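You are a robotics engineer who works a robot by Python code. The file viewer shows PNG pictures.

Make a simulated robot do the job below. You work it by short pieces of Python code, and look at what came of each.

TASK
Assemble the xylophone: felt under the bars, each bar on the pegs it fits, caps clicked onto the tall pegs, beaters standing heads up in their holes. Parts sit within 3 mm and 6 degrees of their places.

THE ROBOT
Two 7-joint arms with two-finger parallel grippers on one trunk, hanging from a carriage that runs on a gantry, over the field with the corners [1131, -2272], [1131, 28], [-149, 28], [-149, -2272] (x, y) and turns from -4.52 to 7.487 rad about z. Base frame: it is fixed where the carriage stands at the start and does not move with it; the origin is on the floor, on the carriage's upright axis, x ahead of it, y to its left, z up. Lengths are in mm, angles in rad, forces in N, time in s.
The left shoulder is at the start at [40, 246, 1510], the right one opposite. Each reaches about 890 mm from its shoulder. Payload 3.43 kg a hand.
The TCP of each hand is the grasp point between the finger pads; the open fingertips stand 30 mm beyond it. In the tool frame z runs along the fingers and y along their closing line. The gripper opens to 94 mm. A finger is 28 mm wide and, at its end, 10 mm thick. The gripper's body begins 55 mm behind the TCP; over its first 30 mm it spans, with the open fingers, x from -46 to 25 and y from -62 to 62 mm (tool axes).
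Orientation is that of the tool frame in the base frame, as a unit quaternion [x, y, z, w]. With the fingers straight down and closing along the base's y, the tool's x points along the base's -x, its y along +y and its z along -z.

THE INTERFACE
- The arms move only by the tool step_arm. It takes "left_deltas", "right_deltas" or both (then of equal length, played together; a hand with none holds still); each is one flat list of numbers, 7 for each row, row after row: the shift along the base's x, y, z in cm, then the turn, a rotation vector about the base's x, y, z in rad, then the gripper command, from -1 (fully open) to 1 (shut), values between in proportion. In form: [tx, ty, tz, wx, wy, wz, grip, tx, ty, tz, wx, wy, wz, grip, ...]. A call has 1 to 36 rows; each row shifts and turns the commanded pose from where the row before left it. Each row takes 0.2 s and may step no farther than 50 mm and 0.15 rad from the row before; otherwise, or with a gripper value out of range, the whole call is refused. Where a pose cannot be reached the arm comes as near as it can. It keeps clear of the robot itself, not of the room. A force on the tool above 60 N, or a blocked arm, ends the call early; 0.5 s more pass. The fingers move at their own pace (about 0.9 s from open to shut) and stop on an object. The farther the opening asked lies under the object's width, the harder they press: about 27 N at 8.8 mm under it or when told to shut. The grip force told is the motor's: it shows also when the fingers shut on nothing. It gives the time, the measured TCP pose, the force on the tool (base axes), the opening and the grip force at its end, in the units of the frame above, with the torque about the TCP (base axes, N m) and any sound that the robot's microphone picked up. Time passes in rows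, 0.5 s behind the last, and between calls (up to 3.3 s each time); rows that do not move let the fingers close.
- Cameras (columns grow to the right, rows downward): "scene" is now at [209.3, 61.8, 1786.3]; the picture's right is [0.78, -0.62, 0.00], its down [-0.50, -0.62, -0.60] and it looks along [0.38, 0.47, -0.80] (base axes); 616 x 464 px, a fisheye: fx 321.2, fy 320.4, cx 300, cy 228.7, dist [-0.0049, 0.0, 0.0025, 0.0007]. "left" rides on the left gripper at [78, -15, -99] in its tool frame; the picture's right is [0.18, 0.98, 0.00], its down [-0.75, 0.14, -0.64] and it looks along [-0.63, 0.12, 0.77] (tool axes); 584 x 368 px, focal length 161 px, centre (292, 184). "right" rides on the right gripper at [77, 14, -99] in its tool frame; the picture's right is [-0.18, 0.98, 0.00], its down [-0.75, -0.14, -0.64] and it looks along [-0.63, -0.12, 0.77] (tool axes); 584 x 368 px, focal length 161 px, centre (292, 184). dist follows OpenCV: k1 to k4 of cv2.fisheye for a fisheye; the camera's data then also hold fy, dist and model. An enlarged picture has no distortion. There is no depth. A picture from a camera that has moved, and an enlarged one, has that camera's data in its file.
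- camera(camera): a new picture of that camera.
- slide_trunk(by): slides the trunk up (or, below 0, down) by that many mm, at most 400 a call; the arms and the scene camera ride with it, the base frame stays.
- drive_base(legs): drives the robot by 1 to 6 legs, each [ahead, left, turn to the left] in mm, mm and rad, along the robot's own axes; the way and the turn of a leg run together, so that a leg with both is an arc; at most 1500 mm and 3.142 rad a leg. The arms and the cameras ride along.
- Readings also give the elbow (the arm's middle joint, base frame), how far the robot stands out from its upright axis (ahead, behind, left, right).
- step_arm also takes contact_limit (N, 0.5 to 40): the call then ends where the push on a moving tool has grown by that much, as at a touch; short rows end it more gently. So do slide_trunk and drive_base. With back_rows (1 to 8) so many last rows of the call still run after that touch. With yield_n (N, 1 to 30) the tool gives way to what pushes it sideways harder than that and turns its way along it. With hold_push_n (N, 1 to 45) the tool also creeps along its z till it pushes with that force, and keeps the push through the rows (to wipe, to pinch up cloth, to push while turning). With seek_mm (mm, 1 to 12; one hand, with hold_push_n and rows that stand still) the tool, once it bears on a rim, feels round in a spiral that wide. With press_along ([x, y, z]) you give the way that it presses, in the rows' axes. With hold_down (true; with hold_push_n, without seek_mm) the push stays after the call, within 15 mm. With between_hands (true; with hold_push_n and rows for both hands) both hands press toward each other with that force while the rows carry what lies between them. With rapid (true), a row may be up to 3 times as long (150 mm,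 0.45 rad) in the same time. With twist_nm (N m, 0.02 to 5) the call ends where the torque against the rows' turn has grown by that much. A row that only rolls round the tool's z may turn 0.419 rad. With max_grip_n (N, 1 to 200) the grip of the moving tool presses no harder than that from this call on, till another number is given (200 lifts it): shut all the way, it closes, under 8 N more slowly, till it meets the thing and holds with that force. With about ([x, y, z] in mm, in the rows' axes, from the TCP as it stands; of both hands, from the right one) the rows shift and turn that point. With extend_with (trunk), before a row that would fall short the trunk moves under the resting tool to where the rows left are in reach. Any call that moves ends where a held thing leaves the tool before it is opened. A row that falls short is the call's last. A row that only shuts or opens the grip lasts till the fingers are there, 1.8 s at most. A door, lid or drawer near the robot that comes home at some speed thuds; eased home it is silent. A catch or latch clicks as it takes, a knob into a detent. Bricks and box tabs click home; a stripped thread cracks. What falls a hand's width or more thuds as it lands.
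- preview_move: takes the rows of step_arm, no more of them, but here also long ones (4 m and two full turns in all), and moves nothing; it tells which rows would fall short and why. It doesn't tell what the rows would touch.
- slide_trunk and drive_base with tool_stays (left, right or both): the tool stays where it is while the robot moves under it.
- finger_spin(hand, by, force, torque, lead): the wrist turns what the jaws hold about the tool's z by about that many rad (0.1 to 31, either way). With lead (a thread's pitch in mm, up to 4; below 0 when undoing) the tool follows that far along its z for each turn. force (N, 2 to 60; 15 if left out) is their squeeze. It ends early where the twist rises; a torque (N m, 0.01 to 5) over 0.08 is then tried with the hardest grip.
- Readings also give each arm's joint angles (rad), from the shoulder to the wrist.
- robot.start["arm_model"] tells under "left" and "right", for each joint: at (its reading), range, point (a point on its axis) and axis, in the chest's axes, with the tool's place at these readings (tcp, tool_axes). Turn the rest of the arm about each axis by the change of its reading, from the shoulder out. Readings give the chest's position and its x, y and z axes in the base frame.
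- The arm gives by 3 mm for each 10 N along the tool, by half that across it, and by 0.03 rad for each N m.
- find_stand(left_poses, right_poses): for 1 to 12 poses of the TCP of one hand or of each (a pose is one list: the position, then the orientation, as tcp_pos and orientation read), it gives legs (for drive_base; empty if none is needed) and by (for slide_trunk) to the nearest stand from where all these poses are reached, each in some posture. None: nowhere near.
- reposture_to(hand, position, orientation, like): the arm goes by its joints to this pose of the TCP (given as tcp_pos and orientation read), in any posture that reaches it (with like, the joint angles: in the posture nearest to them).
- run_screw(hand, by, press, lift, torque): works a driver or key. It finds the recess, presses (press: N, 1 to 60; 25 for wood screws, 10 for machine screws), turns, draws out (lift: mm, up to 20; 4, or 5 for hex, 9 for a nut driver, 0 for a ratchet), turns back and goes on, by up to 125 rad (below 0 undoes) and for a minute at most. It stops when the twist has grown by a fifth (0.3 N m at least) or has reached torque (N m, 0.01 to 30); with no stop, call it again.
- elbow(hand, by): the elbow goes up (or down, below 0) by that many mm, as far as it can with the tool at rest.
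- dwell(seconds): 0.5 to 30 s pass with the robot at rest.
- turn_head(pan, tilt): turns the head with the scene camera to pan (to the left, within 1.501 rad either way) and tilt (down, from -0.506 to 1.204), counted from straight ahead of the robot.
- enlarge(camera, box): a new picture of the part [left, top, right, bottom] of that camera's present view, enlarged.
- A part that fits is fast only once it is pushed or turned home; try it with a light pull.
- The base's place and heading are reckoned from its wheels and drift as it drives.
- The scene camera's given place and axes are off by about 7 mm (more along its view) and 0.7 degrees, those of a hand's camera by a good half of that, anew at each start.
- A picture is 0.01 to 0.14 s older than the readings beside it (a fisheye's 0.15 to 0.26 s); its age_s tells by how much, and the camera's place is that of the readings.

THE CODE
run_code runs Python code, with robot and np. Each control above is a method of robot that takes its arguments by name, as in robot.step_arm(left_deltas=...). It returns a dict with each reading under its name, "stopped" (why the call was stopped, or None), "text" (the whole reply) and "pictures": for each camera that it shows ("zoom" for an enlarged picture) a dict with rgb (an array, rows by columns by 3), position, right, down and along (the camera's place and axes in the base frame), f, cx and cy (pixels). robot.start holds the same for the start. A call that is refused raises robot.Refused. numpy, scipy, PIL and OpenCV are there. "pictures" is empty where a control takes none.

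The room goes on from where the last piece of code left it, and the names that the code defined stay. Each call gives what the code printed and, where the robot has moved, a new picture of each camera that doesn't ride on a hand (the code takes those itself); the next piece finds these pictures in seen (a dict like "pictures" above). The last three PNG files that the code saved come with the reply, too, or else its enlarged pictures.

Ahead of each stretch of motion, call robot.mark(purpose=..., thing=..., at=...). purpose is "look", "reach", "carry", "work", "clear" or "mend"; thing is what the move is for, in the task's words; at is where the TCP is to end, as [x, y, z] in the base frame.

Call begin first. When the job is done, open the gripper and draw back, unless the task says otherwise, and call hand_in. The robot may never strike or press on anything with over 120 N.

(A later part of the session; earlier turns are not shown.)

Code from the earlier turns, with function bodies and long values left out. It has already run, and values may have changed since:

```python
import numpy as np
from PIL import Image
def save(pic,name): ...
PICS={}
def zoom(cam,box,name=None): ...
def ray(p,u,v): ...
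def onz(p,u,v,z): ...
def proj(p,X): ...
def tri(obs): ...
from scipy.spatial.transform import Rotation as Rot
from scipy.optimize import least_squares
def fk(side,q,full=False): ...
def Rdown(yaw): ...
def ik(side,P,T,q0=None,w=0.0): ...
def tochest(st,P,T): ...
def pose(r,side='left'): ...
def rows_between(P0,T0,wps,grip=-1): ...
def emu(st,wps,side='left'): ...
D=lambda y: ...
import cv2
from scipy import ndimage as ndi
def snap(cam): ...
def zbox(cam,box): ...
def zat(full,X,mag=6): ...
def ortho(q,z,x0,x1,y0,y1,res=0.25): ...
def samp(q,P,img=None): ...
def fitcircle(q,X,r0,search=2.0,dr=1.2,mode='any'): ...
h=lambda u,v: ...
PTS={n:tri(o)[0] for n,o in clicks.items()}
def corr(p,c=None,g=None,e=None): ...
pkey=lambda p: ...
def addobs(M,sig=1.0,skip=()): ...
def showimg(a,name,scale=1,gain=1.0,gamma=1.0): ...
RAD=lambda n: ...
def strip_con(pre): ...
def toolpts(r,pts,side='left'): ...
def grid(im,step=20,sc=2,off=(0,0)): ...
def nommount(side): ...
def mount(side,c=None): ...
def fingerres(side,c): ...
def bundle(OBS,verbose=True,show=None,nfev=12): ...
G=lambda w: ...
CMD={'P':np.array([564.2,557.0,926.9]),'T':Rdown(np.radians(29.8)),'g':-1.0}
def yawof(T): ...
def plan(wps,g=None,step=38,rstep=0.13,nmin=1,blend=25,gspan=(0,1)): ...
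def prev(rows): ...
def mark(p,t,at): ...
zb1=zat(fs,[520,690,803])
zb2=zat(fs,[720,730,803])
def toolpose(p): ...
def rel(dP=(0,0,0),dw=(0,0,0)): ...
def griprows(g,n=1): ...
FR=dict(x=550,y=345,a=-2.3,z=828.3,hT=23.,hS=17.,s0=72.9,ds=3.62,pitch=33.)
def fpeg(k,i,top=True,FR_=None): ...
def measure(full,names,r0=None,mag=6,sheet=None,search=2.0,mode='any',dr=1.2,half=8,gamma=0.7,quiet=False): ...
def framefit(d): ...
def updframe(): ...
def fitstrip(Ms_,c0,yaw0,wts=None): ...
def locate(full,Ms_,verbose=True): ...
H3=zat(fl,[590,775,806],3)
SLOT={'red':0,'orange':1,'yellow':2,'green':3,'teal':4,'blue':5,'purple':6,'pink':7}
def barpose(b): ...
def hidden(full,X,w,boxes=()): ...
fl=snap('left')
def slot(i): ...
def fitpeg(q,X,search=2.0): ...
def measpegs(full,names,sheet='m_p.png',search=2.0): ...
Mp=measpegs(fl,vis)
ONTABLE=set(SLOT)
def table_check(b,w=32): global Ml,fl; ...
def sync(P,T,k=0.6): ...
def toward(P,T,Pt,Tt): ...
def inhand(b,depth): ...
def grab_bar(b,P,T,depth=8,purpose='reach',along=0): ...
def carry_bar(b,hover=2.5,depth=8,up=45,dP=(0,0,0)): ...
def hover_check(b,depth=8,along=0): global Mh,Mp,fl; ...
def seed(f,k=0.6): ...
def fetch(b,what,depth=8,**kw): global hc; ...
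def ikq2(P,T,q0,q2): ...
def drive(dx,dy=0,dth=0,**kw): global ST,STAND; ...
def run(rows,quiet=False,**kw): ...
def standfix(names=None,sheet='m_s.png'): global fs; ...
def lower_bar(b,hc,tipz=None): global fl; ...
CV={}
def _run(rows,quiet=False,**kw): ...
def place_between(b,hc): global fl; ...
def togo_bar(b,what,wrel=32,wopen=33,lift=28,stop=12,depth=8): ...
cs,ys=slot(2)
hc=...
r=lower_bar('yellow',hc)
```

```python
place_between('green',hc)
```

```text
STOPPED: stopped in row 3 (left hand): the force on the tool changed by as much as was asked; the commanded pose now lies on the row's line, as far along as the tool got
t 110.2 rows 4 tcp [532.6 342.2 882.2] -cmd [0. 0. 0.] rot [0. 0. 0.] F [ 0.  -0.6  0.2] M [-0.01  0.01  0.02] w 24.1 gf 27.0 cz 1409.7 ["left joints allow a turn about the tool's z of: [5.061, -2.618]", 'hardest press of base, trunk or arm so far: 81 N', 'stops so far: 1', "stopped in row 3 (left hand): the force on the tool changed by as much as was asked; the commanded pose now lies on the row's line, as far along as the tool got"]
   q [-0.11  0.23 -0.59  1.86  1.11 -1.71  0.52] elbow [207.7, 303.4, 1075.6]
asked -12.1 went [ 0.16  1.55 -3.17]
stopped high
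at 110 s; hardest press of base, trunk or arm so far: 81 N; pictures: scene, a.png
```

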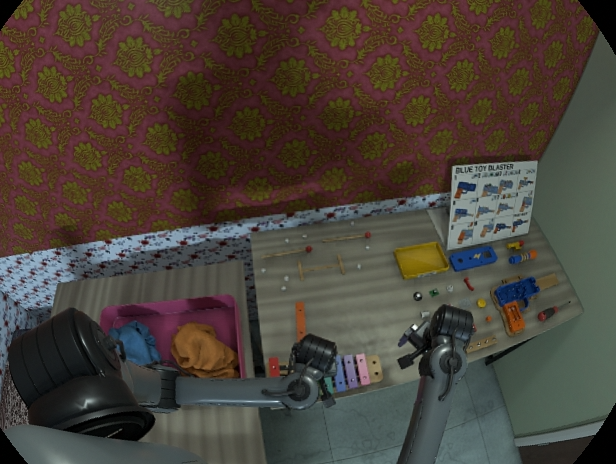

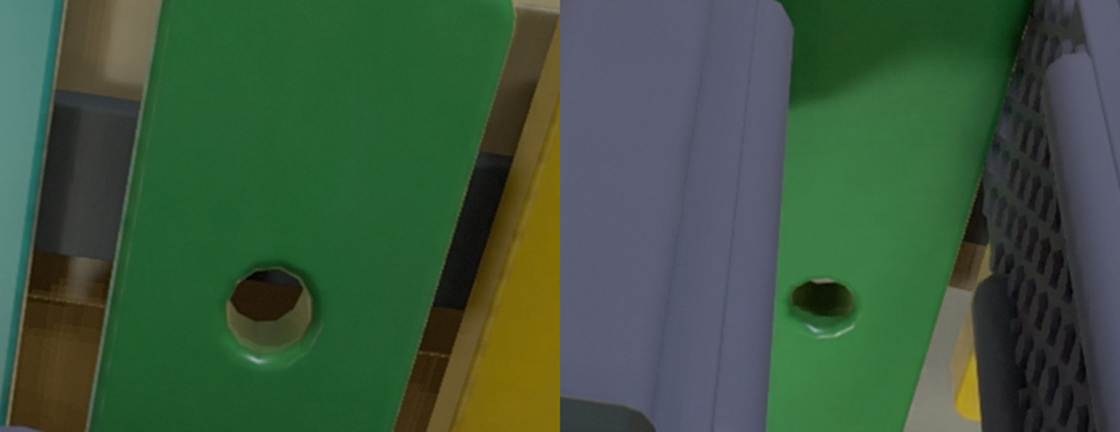

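```python
hc=hover_check('green',depth=6.6)
fs=snap('scene');showimg(zat(fs,[535,345,845])['rgb'][150:450,150:450],'s.png',3)
```

```text
pose err [ 0.03  0.14 -0.15] [ 1.11 -1.24  0.7 ] rms mm 0.095 max 0.22
tool-cmd [ 0.47 -0.21  0.12] [-0.25 -0.05  0.27]
   holes in tool [array([30.64, -0.29, 23.4 ]), array([-31.44,   0.08,  23.4 ])] [0.2, 0.23]
bar in tool [-0.37 -0.12 23.35] err [0.62 0.44] yaw err 0.28 bottom over felt 16.29 tips 852.3
at 110 s; hardest press of base, trunk or arm so far: 81 N; pictures: m_p.png, m_h.png, s.png
```

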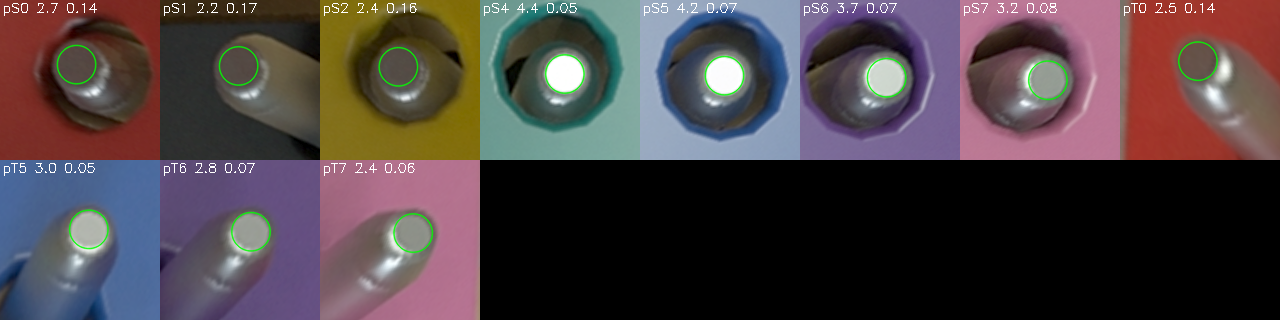

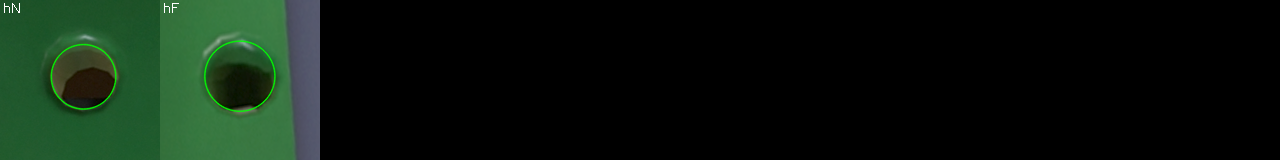

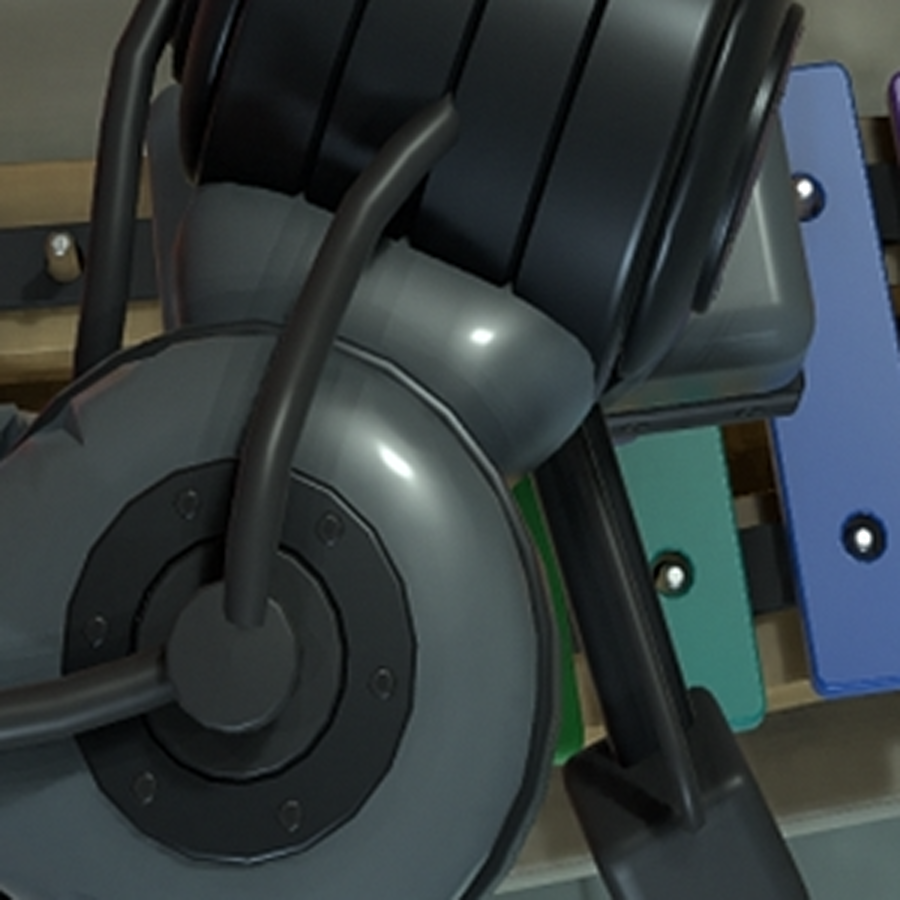

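```python
def lower_bar(b,hc,tipz=None):
    global fl
    c,y,P,T=hc;cs,ys=slot(SLOT[b]);cs=cs+[0,-0.3,0];sync(P,T)
    dz=-(c[2]-9-cs[2])-0.1 if tipz is None else tipz-(P[2]-30.3)
    Rz=Rot.from_euler('z',np.radians(ys-y)).as_matrix()
    tilt=Rot.from_matrix(D(yawof(T))@T.T).as_matrix();Rc=Rz@tilt
    d=(cs-(P+Rc@(c-P)))*[1,1,0];free=c[2]-9-(FR['z']+FR['hT'])
    z1=-max(0,free-1.8);P0=CMD['P'].copy()
    row1=list((d+[0,0,z1])/10)+list(Rot.from_matrix(Rc).as_rotvec())+[CMD['g']]
    rest=dz-z1;steps=[-1.5,-2.0]+[(rest+3.5)/np.ceil(-(rest+3.5)/4.5)]*int(np.ceil(-(rest+3.5)/4.5))
    mark('carry',b+' bar',P0+d+[0,0,dz]);r=run([row1]+[[0,0,s/10,0,0,0,CMD['g']] for s in steps],contact_limit=5)
    print('asked',round(dz,1),'went',CMD['P']-P0)
    fl=snap('left');i=SLOT[b]
    showimg(np.hstack([zat(fl,fpeg(k,i)-[0,0,4])['rgb'][50:320,120:470] for k in'ST']),'a.png',1.6,gamma=0.7)
    return r
place_between('green',hc)
```

```text
t 111.5 rows 5 tcp [531.4 342.1 874.9] -cmd [-1.47  0.58  1.77] rot [ 0.14 -0.11 -0.18] F [ 0.   0.9 -0.7] M [-0.03  0.04  0.01] w 24.1 gf 27.5 cz 1409.7 ["left joints allow a turn about the tool's z of: [5.061, -2.618]", 'hardest press of base, trunk or arm so far: 81 N', 'stops so far: 1']
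   q [-0.13  0.2  -0.57  1.84  1.11 -1.67  0.49] elbow [208.3, 292.4, 1074.9]
asked -9.1 went [-0.61 -0.81 -9.14]
t 112.3 rows 1 tcp [531.4 342.2 874.8] -cmd [-1.47  0.68  1.67] rot [ 0.14 -0.11 -0.18] F [-0.8 -0.2  0.5] M [0.01 0.   0.  ] w 30.9 gf 0.1 cz 1409.7 ["left joints allow a turn about the tool's z of: [5.061, -2.618]", 'hardest press of base, trunk or arm so far: 81 N', 'stops so far: 1']
at 112 s; hardest press of base, trunk or arm so far: 81 N; pictures: scene, a.png
```

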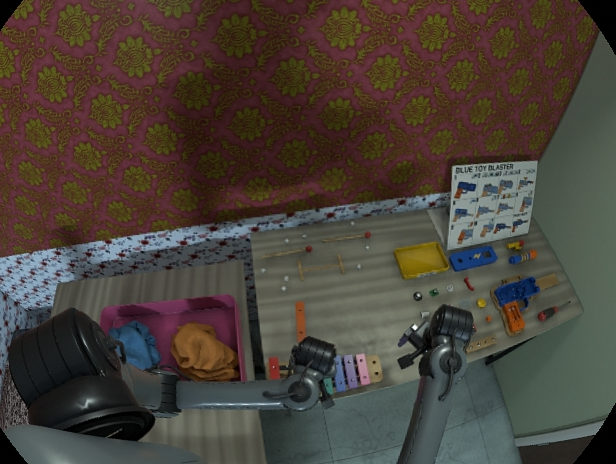

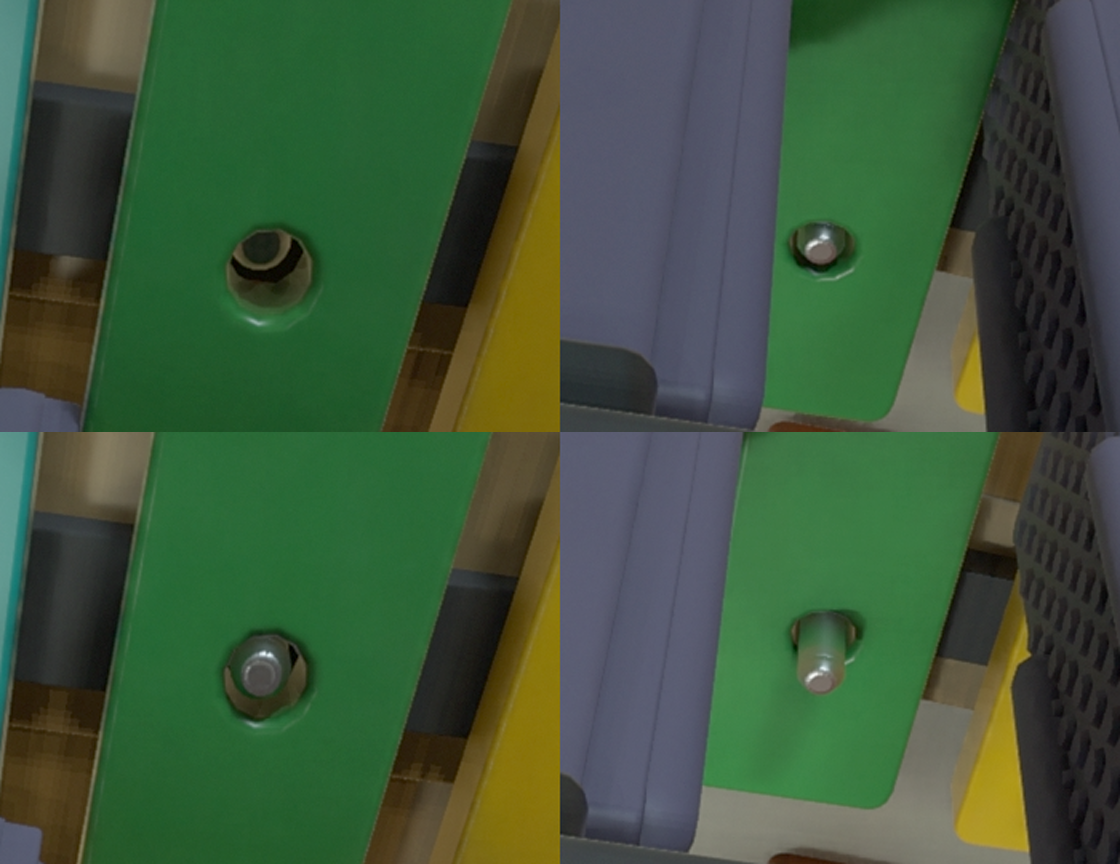

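```python
fetch('orange','green bar',depth=6.6)
```

```text
t 114.2 rows 8 tcp [527.6 517.2 845. ] -cmd [-0.01 -0.24  1.64] rot [-0.07  0.25 -0.21] F [ 0.2  0.2 -0.5] M [ 0.01 -0.01  0.01] w 30.9 gf 0.0 cz 1409.7 ["left joints allow a turn about the tool's z of: [5.061, -3.665]", 'hardest press of base, trunk or arm so far: 81 N', 'stops so far: 1']
   q [ 0.04 -0.01  0.08  1.51  0.9  -1.55 -0.04] elbow [291.3, 279.2, 1070.7]
pose err [ 0.    0.02 -0.01] [ 0.4  -0.24  0.1 ] rms mm 0.066 max 0.11
tool-cmd [0.38 0.14 1.18] [-0.11  0.21 -0.09] [array([34.61,  0.18, 36.67]), array([-34.43,   0.29,  36.48])] seen [array([34.62,  0.25, 36.67]), array([-34.45,   0.18,  36.48])]
t 115.4 rows 4 tcp [526.9 517.1 830.4] -cmd [-0.56 -0.29 -0.49] rot [ 0.13  0.24 -0.09] F [0.1 0.4 0.5] M [ 0.01 -0.01 -0.01] w 30.9 gf 0.0 cz 1409.7 ["left joints allow a turn about the tool's z of: [5.585, -1.047]", 'hardest press of base, trunk or arm so far: 81 N', 'stops so far: 1']
t 116.4 rows 1 tcp [526.7 517.  830.3] -cmd [-0.76 -0.39 -0.59] rot [ 0.02 -0.16 -0.09] F [-0.2 -0.1  0.2] M [-0.02  0.01  0.  ] w 24.0 gf 27.0 cz 1409.7 ["left joints allow a turn about the tool's z of: [5.585, -1.047]", 'hardest press of base, trunk or arm so far: 81 N', 'stops so far: 1']
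   holes in tool [array([34.17, -0.02, 23.4 ]), array([-35.05,  -0.1 ,  23.4 ])] [0.14, 0.11]
t 118.9 rows 10 tcp [467.2 345.3 885.7] -cmd [-0.04  0.56  0.19] rot [ 0.24  0.08 -0.14] F [ 0.1  0.3 -0.2] M [-0.02  0.04  0.02] w 24.0 gf 27.1 cz 1411.1 ["left joints allow a turn about the tool's z of: [4.712, -2.618]", 'hardest press of base, trunk or arm so far: 81 N', 'stops so far: 1']
   q [-0.3   0.3  -0.54  2.02  1.15 -1.67  0.46] elbow [146.4, 297.3, 1086.1]
pose err [ 0.03  0.08 -0.13] [ 1.24 -0.52 -0.46] rms mm 0.091 max 0.24
tool-cmd [ 0.14  0.38 -0.75] [ 0.24  0.06 -0.05]
   holes in tool [array([34.23,  0.01, 23.4 ]), array([-35.13,  -0.09,  23.4 ])] [0.21, 0.13]
bar in tool [-0.41 -0.05 23.33] err [0.18 0.88] yaw err -0.13 bottom over felt 18.76 tips 854.8
at 119 s; hardest press of base, trunk or arm so far: 81 N; pictures: scene, l.png, m_p.png, m_h.png
```

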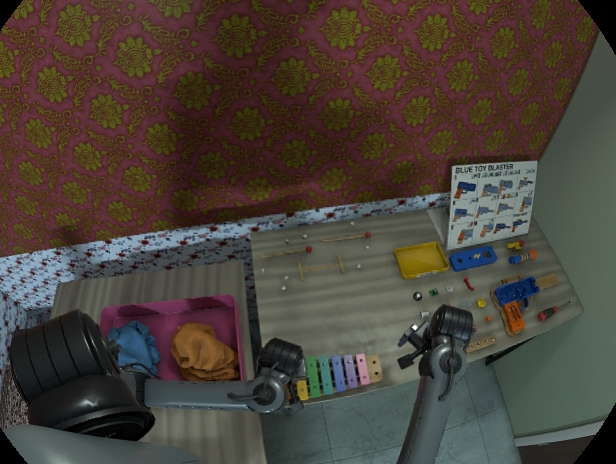

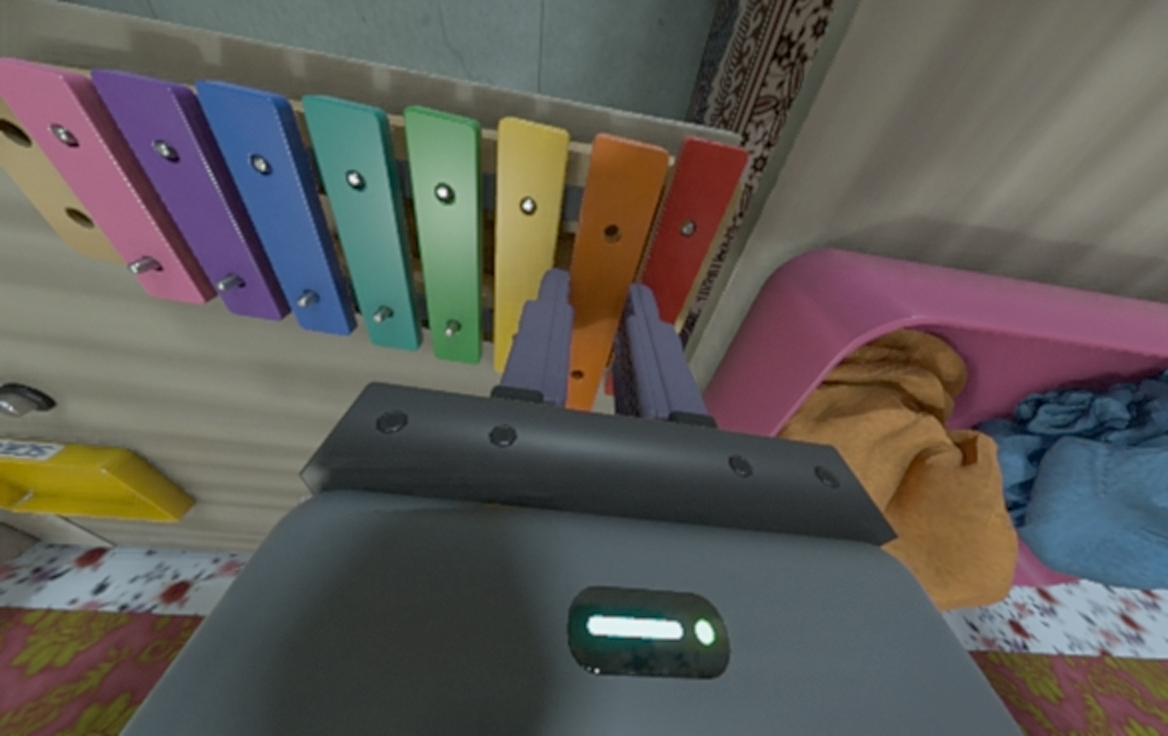

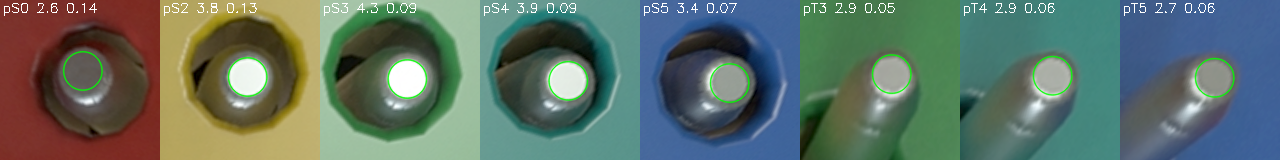

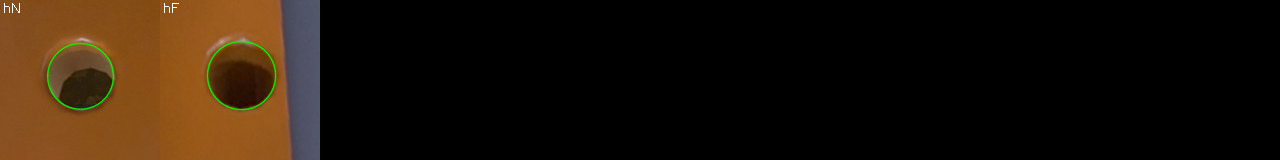

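```python
place_between('orange',hc)
ONTABLE.clear()
fs=snap('scene');zc1=zat(fs,[500,710,803]);zc2=zat(fs,[720,750,803])
q=corr(CV['capE']);X=onz(q,350,190,810.5);print('capE from hand',X,'scene',onz(corr(zb1),*proj(corr(zb1),np.array([400+575/3,900-238/3,805]))[0],810.5))
for zt in(808,809,810,811,812):print(zt,onz(q,349,191,zt),onz(corr(zb1),*proj(corr(zb1),np.array([400+574.5/3,900-238/3,805]))[0],zt))
showimg(np.hstack([ortho(q,810.5,575,610,790,830,0.08),ortho(corr(zc1),810.5,575,610,790,830,0.08),ortho(corr(H3),810.5,575,610,790,830,0.08)]),'b.png',gamma=0.9)
```

```text
t 120.4 rows 5 tcp [467.  344.2 875. ] -cmd [-0.12  0.32  1.52] rot [ 0.42  0.02 -0.41] F [-0.4 -0.4  0.3] M [ 0.    0.   -0.03] w 24.0 gf 27.0 cz 1411.1 ["left joints allow a turn about the tool's z of: [5.061, -2.793]", 'hardest press of base, trunk or arm so far: 81 N', 'stops so far: 1']
   q [-0.31  0.24 -0.5   1.98  1.15 -1.62  0.41] elbow [151.2, 275.6, 1083.3]
asked -11.6 went [ -0.2   -1.08 -11.59]
t 121.1 rows 1 tcp [467.1 343.9 875. ] -cmd [-0.02  0.02  1.52] rot [ 0.42  0.02 -0.41] F [ 0.9  0.7 -0.1] M [-0.01  0.    0.01] w 30.9 gf 0.1 cz 1411.1 ["left joints allow a turn about the tool's z of: [5.061, -2.793]", 'hardest press of base, trunk or arm so far: 81 N', 'stops so far: 1']
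capE from hand [592.94 819.36 810.5 ] scene [591.64 816.67 810.5 ]
808 [594.   821.33 808.  ] [591.49 818.49 808.  ]
809 [593.64 820.51 809.  ] [591.48 817.76 809.  ]
810 [593.28 819.69 810.  ] [591.48 817.04 810.  ]
811 [592.92 818.87 811.  ] [591.47 816.31 811.  ]
812 [592.56 818.05 812.  ] [591.47 815.58 812.  ]
at 121 s; hardest press of base, trunk or arm so far: 81 N; pictures: scene, a.png, b.png
```

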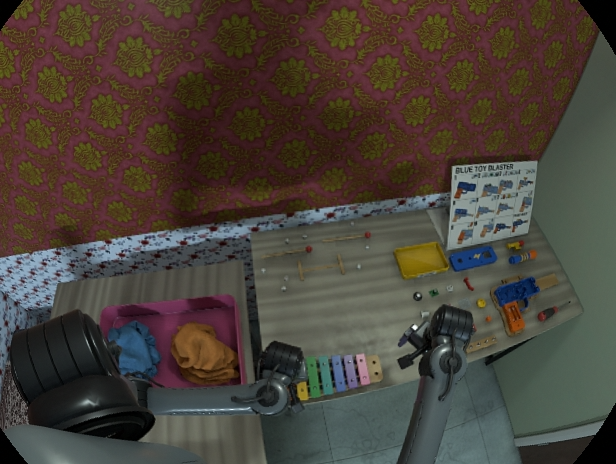

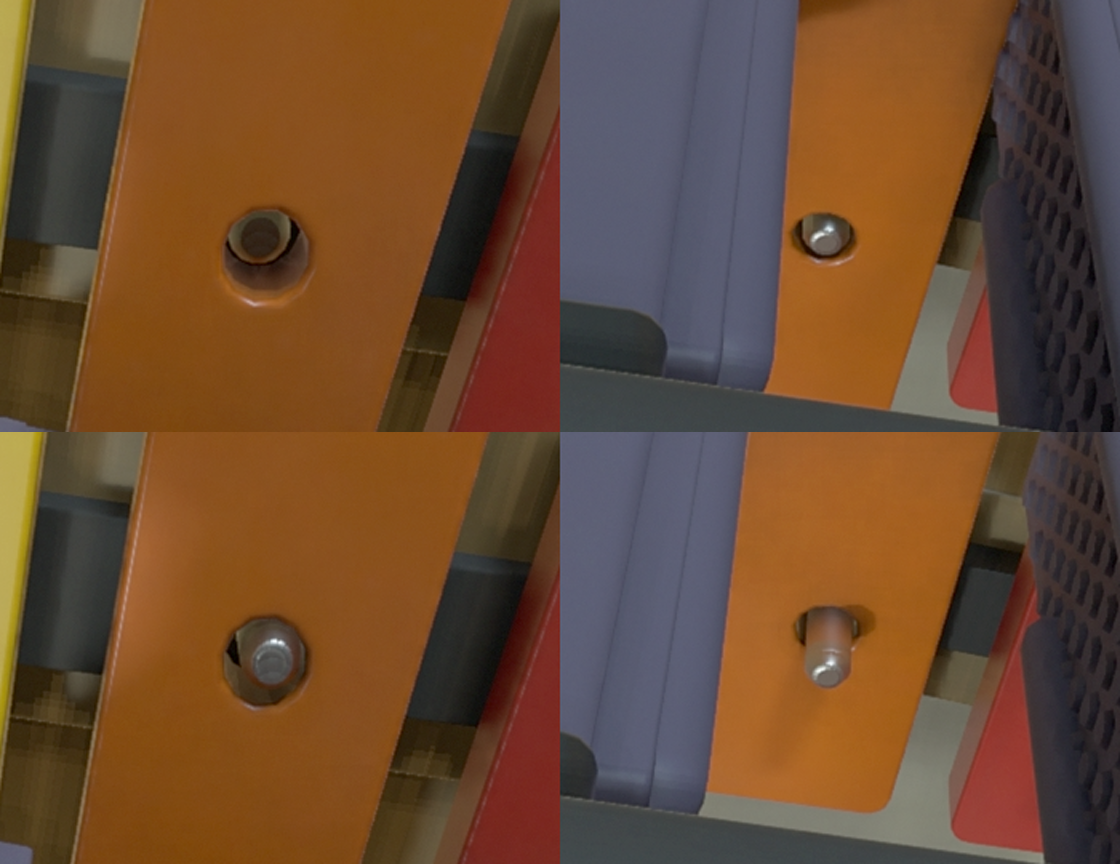

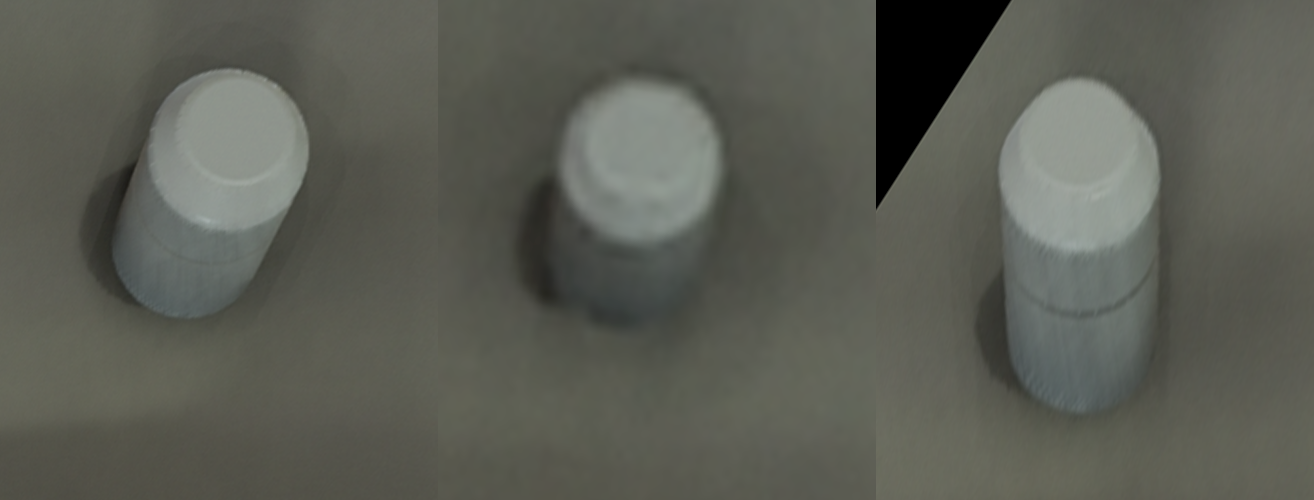

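```python
ZC=809.2
for n,(u,v) in dict(A=(284,793),B=(323,690),C=(115,570),D=(386,265),E=(574,241),F=(1100,166),G=(1170,483)).items():
    qq=corr(zb1 if u<720 else zb2);PTS['cap'+n]=onz(qq,*proj(qq,np.array([400+u/3,900-v/3,805]))[0],ZC)
PTS['capH']=onz(corr(PICS['s1_back']),362,288,ZC)
caps=['cap'+k for k in'ABCDEFGH']
standfix(['holeN','holeF'],sheet=None)
Mc=measure(fs,caps,r0=6.3,mode='bright',half=12,search=3,sheet='m_s.png',gamma=1)
for n in Mc:PTS[n]=Mc[n][2];print(n,PTS[n])
```

```text
2 drift [ 0.74  1.02 -0.05] at frame [1.02 0.57] res 0.1496994478798115
capA      [-0.35  0.25  0.  ] r 6.36 rms 0.09
capB      [-0.08  0.51  0.  ] r 6.39 rms 0.09
capC      [-0.44  0.62  0.  ] r 6.30 rms 0.13
capD      [-0.03  1.48  0.  ] r 6.38 rms 0.05
capE      [0.39 1.1  0.  ] r 6.37 rms 0.06
capF      [-0.24  1.14  0.  ] r 6.35 rms 0.06
capG      [0.34 0.48 0.  ] r 6.25 rms 0.07
capH      [0.37 0.15 0.  ] r 6.26 rms 0.07
capA [494.76 633.75 809.2 ]
capB [507.97 668.18 809.2 ]
capC [438.61 708.1  809.2 ]
capD [528.92 810.14 809.2 ]
capE [591.71 817.72 809.2 ]
capF [765.58 842.64 809.2 ]
capG [789.38 736.82 809.2 ]
capH [741.52 670.15 809.2 ]
at 121 s; hardest press of base, trunk or arm so far: 81 N; pictures: m_s.png
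```

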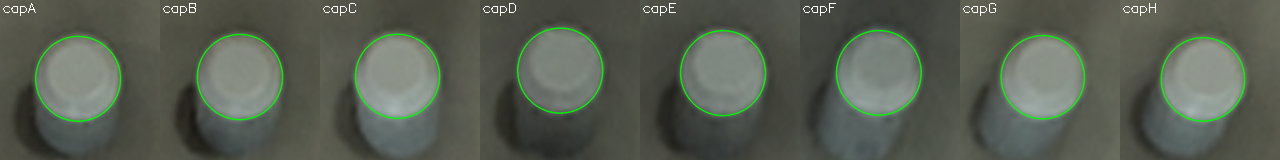

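```python
YC=FR['a']+90
def togo_cap(n,stop=8,yaw=None,T=None,wopen=24,lift=26,via=()):
    c=PTS[n];T=D(YC if yaw is None else yaw) if T is None else T
    tgt=np.array([c[0],c[1],831.2]);up=np.r_[CMD['P'][:2],max(CMD['P'][2]+lift,903)];u=(up-tgt)[:2];u=u/np.linalg.norm(u)
    rows=plan([(up,None)]+list(via)+[(np.r_[tgt[:2]+u*22,tgt[2]+55],T),(tgt+[0,0,24],None),(tgt+[0,0,stop],None)],g=G(wopen),step=42,blend=16,gspan=(0.25,0.6))
    mark('reach','cap',tgt);return run(rows)
def cap_look(n,w=24):
    global fl,Mk
    fl=snap('left');seed(fl,0.5);P,T=toolpose(fl)
    z=zat(fl,PTS[n]);q=corr(z);X=PTS[n].copy();X[2]=811.2
    f=fitcircle(q,X,4.4,search=3,dr=0.7);X2=PTS[n].copy();f2=fitcircle(q,X2,6.3,search=3,dr=0.7,mode='bright')
    t=ortho(q,811.2,X[0]-12,X[0]+12,X[1]-16,X[1]+12,0.05);t=np.clip(255*(t/255.)**0.8,0,255).astype(np.uint8)
    cv2.circle(t,(int((f[0][0]-X[0]+12)*320),int((X[1]+12-f[0][1])*320)),int(f[1]*320),(0,255,0),1,cv2.LINE_AA,4)
    im=cv2.resize(fl['rgb'],(889,560));showimg(np.hstack([t,np.clip(255*(im/255.)**0.7,0,255).astype(np.uint8)]),'l.png')
    print('tool-cmd',P-CMD['P'],'top',f[0]-X,round(f[1],3),round(f[2],3),'rim',f2[0]-X2,round(f2[1],3),round(f2[2],3),'in tool',T.T@(f[0]-P),T.T@(f2[0]-P))
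    return f,f2,P,T
r=togo_cap('capA')
f,f2,P,T=cap_look('capA')
```

```text
t 123.9 rows 11 tcp [494.3 633.6 838.9] -cmd [-0.46 -0.15 -0.3 ] rot [-0.08  0.24  0.02] F [-0.6  0.1 -0.2] M [ 0.03  0.01 -0.01] w 24.0 gf 0.0 cz 1410.7 ["left joints allow a turn about the tool's z of: [5.411, -5.061]", 'hardest press of base, trunk or arm so far: 81 N', 'stops so far: 1']
   q [ 0.26  0.03  0.41  1.24  0.84 -1.46 -0.23] elbow [337.8, 334.5, 1092.3]
tool-cmd [0.33 0.19 0.56] top [0.3  1.01 0.  ] 4.843 0.241 rim [0.29 0.5  0.  ] 6.518 0.187 in tool [-0.75 -0.01 28.56] [-0.25 -0.03 30.56]
at 124 s; hardest press of base, trunk or arm so far: 81 N; pictures: scene, l.png
```

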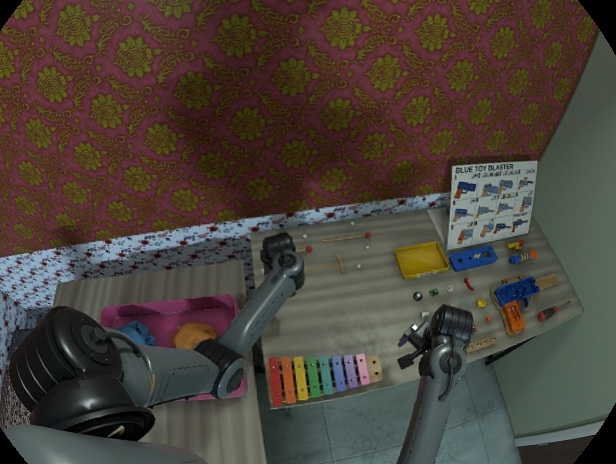

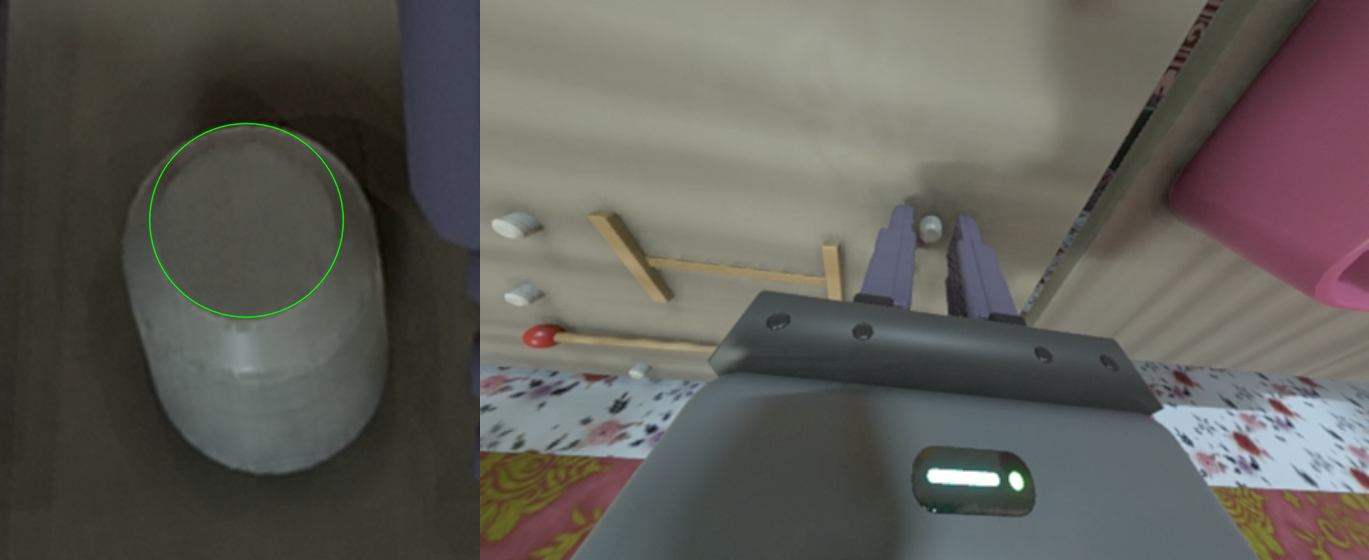

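```python
CAPM=dict(R=6.35,H=12.3,ch=2.0,rt=4.5)
def capcloud(c,ax=np.array([0,0,1.]),m=None,n=120):
    m=m or CAPM;a=np.linspace(0,2*np.pi,n,endpoint=False);e1=np.cross(ax,[0,1,0]);e1/=np.linalg.norm(e1);e2=np.cross(ax,e1);ring=np.outer(np.cos(a),e1)+np.outer(np.sin(a),e2)
    return np.vstack([c+ring*(m['R']-.3),c+ring*m['R']+ax*.3,c+ring*m['R']+ax*(m['H']-m['ch']),c+ring*m['rt']+ax*m['H']])
def fitsil(q,cloud,x0,prior,nrm_ok=None,search=(10,5,3),draw=None,sign=1):
    "fit parameters x so that the convex outline of cloud(x) lies on edges; support-function form"
    im=ndi.gaussian_filter(255*(q['rgb'].mean(2)/255.)**0.6,0.8);x=np.array(x0,float)
    from scipy.spatial import ConvexHull
    for sr in search:
        uv=proj(q,cloud(x));hv=uv[ConvexHull(uv).vertices];hv=np.vstack([hv,hv[:1]]);seg=np.diff(hv,axis=0);L=np.linalg.norm(seg,axis=1);S=np.r_[0,np.cumsum(L)]
        s=np.linspace(0,S[-1],120,endpoint=False);j=np.searchsorted(S,s,side='right')-1;p=hv[j]+seg[j]*((s-S[j])/L[j])[:,None];N=np.c_[seg[j,1],-seg[j,0]]/L[j][:,None]
        N*=np.sign(((p-p.mean(0))*N).sum(1))[:,None]
        t=np.arange(-sr,sr+.01,0.25);Q=p[:,None,:]+N[:,None,:]*t[None,:,None]
        V=ndi.map_coordinates(im,[Q[...,1],Q[...,0]],order=1,mode='nearest');Gd=-np.gradient(V,axis=1)*4;Gd=np.abs(Gd) if sign==0 else Gd*sign
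        Wt=np.maximum(Gd-0.7*Gd.max(1,keepdims=True),0)+1e-9;te=(Wt*t).sum(1)/Wt.sum(1);ok=Gd.max(1)>1.5
        if nrm_ok is not None:ok&=nrm_ok(p,N)
        E=p+N*te[:,None];hsup=(E*N).sum(1)
        r=least_squares(lambda x:np.r_[((proj(q,cloud(x))@N[ok].T).max(0)-hsup[ok])/1.5,(x-x0)/prior],x,loss='soft_l1',f_scale=0.4,diff_step=None,x_scale=1.0);x=r.x
    if draw:
        a=np.clip(255*(q['rgb']/255.)**0.6,0,255).astype(np.uint8);c=p.mean(0).astype(int);k=4;hw=75
        a=cv2.resize(a,None,fx=k,fy=k,interpolation=cv2.INTER_CUBIC);uv=proj(q,cloud(x));hv=uv[ConvexHull(uv).vertices]
        cv2.polylines(a,[np.int32(((hv+.5)*k-.5)*16)],True,(0,255,0),1,cv2.LINE_AA,4)
        for e in E[ok]:cv2.circle(a,tuple(np.int32((e+.5)*k)),1,(255,0,0),-1)
        Image.fromarray(a[max(0,c[1]-hw)*k:(c[1]+hw)*k,max(0,c[0]-hw)*k:(c[0]+hw)*k]).save(draw)
    return x,float(np.median(np.abs(r.fun[:ok.sum()]))*1.5),int(ok.sum())
ZT=798.9
z=zat(fl,PTS['capA']-[0,0,4]);q=corr(z);CV['capA']=z
x,e,n=fitsil(q,lambda x:capcloud(np.array([x[0],x[1],ZT]),m=dict(R=x[2],H=x[3],ch=x[4],rt=x[5])),np.r_[PTS['capA'][:2],6.35,12.3,2,4.5],np.array([3,3,1,1,.3,.3]),draw='a.png');print(x,e,n)
for k in('capE',):
    for zz in(CV[k],H3):
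        x,e,n=fitsil(corr(zz),lambda x:capcloud(np.array([x[0],x[1],ZT]),m=dict(R=x[2],H=x[3],ch=x[4],rt=x[5])),np.r_[PTS[k][:2]+[1,1],6.35,12.3,2,4.5],np.array([3,3,1,1,.3,.3]),search=(14,8,4,3),draw='b.png');print(x,e,n)
```

```text
[495.03 634.23   6.49  12.38   1.99   4.5 ] 0.10164504763535476 120
[593.69 819.07   6.47  12.43   1.99   4.5 ] 0.14538451133183727 120
[591.17 818.38   6.42  12.18   1.95   4.48] 0.18277050537272999 119
at 124 s; hardest press of base, trunk or arm so far: 81 N; pictures: a.png, b.png
```

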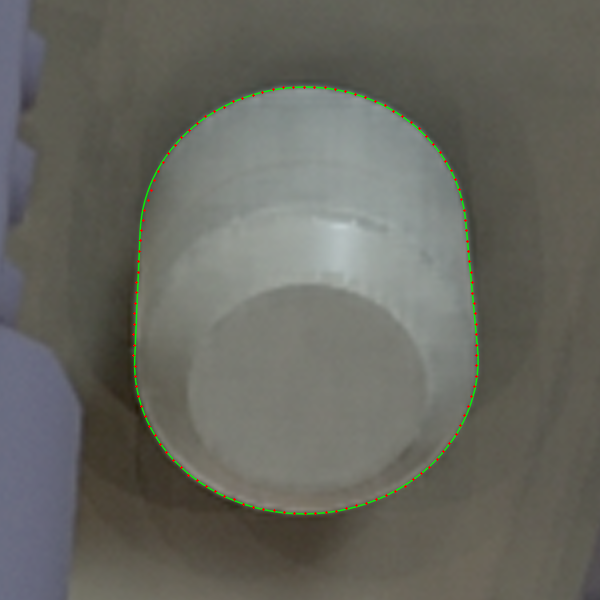

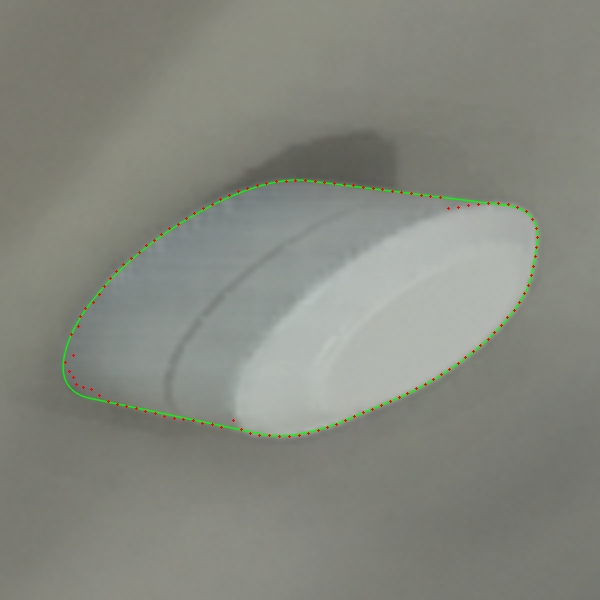

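```python
CAPM.update(R=6.48,H=12.35)
def cap_look(n,draw='a.png'):
    global fl
    fl=snap('left');seed(fl,0.5);P,T=toolpose(fl)
    q=corr(zat(fl,PTS[n]-[0,0,4]))
    x,e,k=fitsil(q,lambda x:capcloud(x),np.r_[PTS[n][:2],ZT],np.array([4,4,.8]),search=(16,8,4,3),draw=draw)
    l=T.T@(x-P);print('   tool-cmd',P-CMD['P'],'cap',x-np.r_[PTS[n][:2],ZT],round(e,2),k,'cap bottom in tool',l)
    return l,P,T,e
def hover_cap(i,held,hover=3.0,via=(),T1=None):
    T1=D(YC) if T1 is None else T1
    peg=fpeg('T',i);tgt=peg+[0,0,hover]-T1@held;P0=CMD['P'];u=(P0-tgt)[:2];L=np.linalg.norm(u);u/=L
    wps=[(P0+[0,0,36],None)]+list(via)+[(np.r_[tgt[:2]+u*70,tgt[2]+17],T1),(np.r_[tgt[:2]+u*8,tgt[2]+15],None),(tgt,None)]
    mark('carry','cap',tgt);return run(plan(wps,step=40,blend=16))
CAPPED=set()
def cap_check(i,held):
    global fl,Mp
    fl=snap('left');showimg(fl['rgb'],'l.png',2,gamma=0.7)
    vis=[f'p{k}{j}' for k in'ST' for j in range(8) if abs(j-i)<=4 and not(k=='T' and(j==i or j in CAPPED)) and not hidden(fl,fpeg(k,j),12)]
    seed(fl);Mp=measpegs(fl,vis,search=2.4)
    P,T=locate(fl,[Mp]);print('tool-cmd',P-CMD['P'],np.degrees(Rot.from_matrix(T@CMD['T'].T).as_rotvec()))
    c=P+T@held;print('cap-peg',c-fpeg('T',i))
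    z=zat(fl,c+[0,0,4]);q=corr(z);a=np.clip(255*(z['rgb']/255.)**0.55,0,255).astype(np.uint8);a=cv2.resize(a,None,fx=3,fy=3,interpolation=cv2.INTER_CUBIC)
    from scipy.spatial import ConvexHull
    uv=proj(q,capcloud(c));hv=uv[ConvexHull(uv).vertices];cv2.polylines(a,[np.int32(((hv+.5)*3-.5)*16)],True,(0,255,0),1,cv2.LINE_AA,4)
    u,v=np.int32(uv.mean(0)*3);Image.fromarray(a[max(0,v-380):v+260,max(0,u-300):u+300]).save('a.png')
    return c,P,T
l,P,T,e=cap_look('capA')
w=rel(T@[l[0],l[1],l[2]-32.2]);mark('reach','cap',w[0]);r=run(plan([w],step=6),quiet=True)
l,P,T,e=cap_look('capA')
r=run(griprows(1),quiet=True);held=np.array([l[0],0,l[2]])
if 10<r['left_gripper_width']<14:
    r=hover_cap(0,held)
    if not r['stopped']:cc=cap_check(0,held)
```

```text
tool-cmd [0.33 0.19 0.56] cap [0.3  0.35 0.27] 0.11 120 cap bottom in tool [-0.07 -0.06 40.59]
t 124.6 rows 2 tcp [494.1 634.1 831.4] -cmd [-0.7   0.27  0.59] rot [-0.08  0.24  0.02] F [-0.1  0.6 -0.2] M [ 0.    0.01 -0.03] w 24.0 gf 0.0 cz 1410.7 ["left joints allow a turn about the tool's z of: [5.411, -5.061]", 'hardest press of base, trunk or arm so far: 81 N', 'stops so far: 1']
   tool-cmd [ 1.13 -0.35  0.79] cap [1.16 0.57 0.42] 0.12 120 cap bottom in tool [-0.74 -0.05 32.28]
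t 125.4 rows 1 tcp [494.1 634.1 831.3] -cmd [-0.7   0.27  0.49] rot [-0.08  0.24  0.02] F [-0.3  0.6  0.2] M [ 0.01 -0.06  0.02] w 12.1 gf 27.4 cz 1410.7 ["left joints allow a turn about the tool's z of: [5.411, -5.061]", 'hardest press of base, trunk or arm so far: 81 N', 'stops so far: 1']
t 127.9 rows 10 tcp [433.1 382.3 886.2] -cmd [-2.6   0.56  0.3 ] rot [-0.08  0.24  0.18] F [-0.8  0.3 -0.4] M [-0.03 -0.02  0.01] w 12.1 gf 27.0 cz 1411.0 ["left joints allow a turn about the tool's z of: [4.363, -2.793]", 'hardest press of base, trunk or arm so far: 81 N', 'stops so far: 1']
   q [-0.38  0.25 -0.35  2.04  1.19 -1.66  0.24] elbow [132.3, 274.7, 1092.2]
pose err [ 0.02  0.11 -0.15] [ 0.62 -0.29 -0.38] rms mm 0.057 max 0.15
tool-cmd [-2.03 -1.37  0.22] [0.05 0.19 0.21]
cap-peg [-2.14 -1.34  3.22]
at 128 s; hardest press of base, trunk or arm so far: 81 N; pictures: scene, l.png, m_p.png, a.png
```

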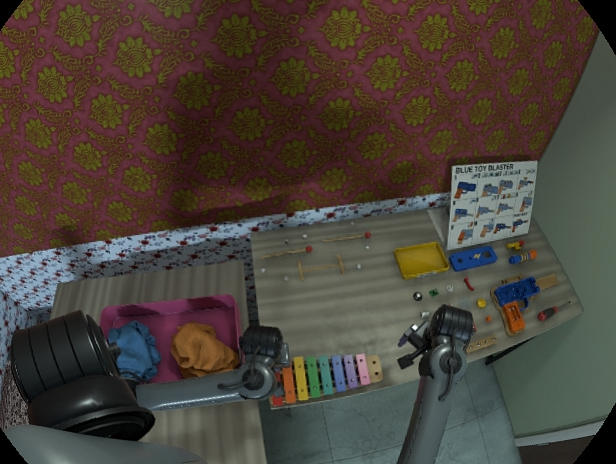

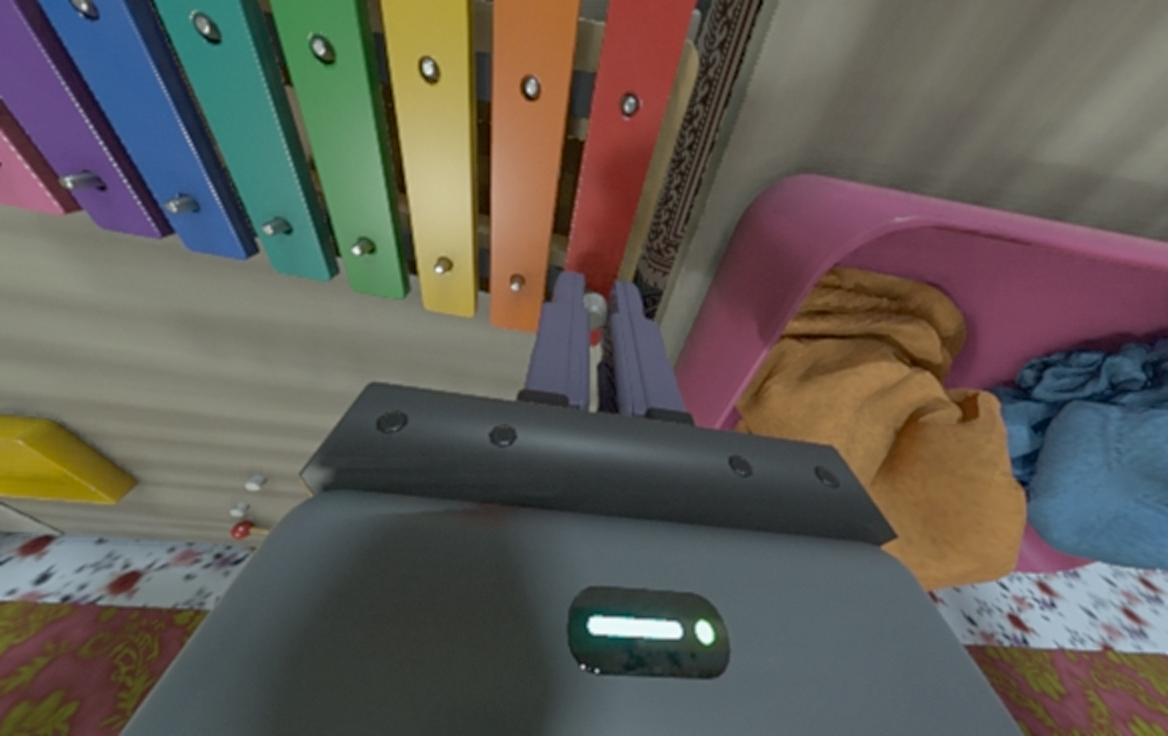

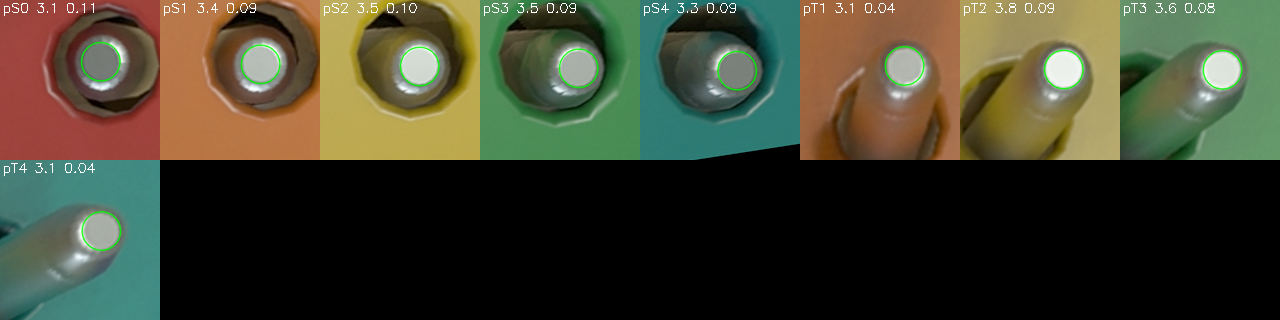

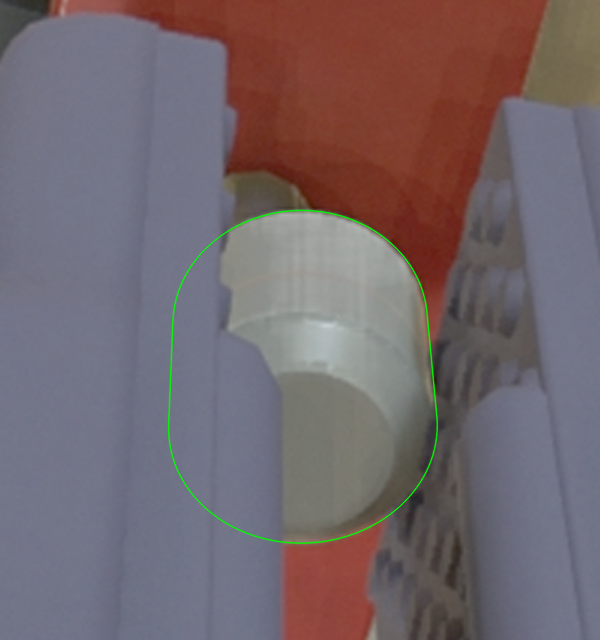

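```python
c,P,T=cc;sync(P,T)
d=fpeg('T',0)+[0,0,0.8]-c
mark('carry','cap',CMD['P']+d);r=run([list(d/10)+[0,0,0,1]],contact_limit=4)
cc=cap_check(0,held)
```

```text
t 128.5 rows 1 tcp [434.9 382.4 884.4] -cmd [-1.72  0.14  0.79] rot [-0.11  0.13  0.06] F [ 0.2 -0.8 -0.3] M [ 0.04 -0.01 -0.03] w 12.1 gf 26.8 cz 1411.0 ["left joints allow a turn about the tool's z of: [4.363, -2.793]", 'hardest press of base, trunk or arm so far: 81 N', 'stops so far: 1']
   q [-0.37  0.24 -0.34  2.03  1.19 -1.66  0.23] elbow [135.9, 274.9, 1089.6]
pose err [ 0.01  0.06 -0.07] [-0.48 -0.61 -0.23] rms mm 0.052 max 0.14
tool-cmd [ 0.23 -0.45 -0.09] [ 0.05 -0.    0.12]
cap-peg [1.09 0.12 0.62]
at 128 s; hardest press of base, trunk or arm so far: 81 N; pictures: scene, l.png, m_p.png, a.png
```

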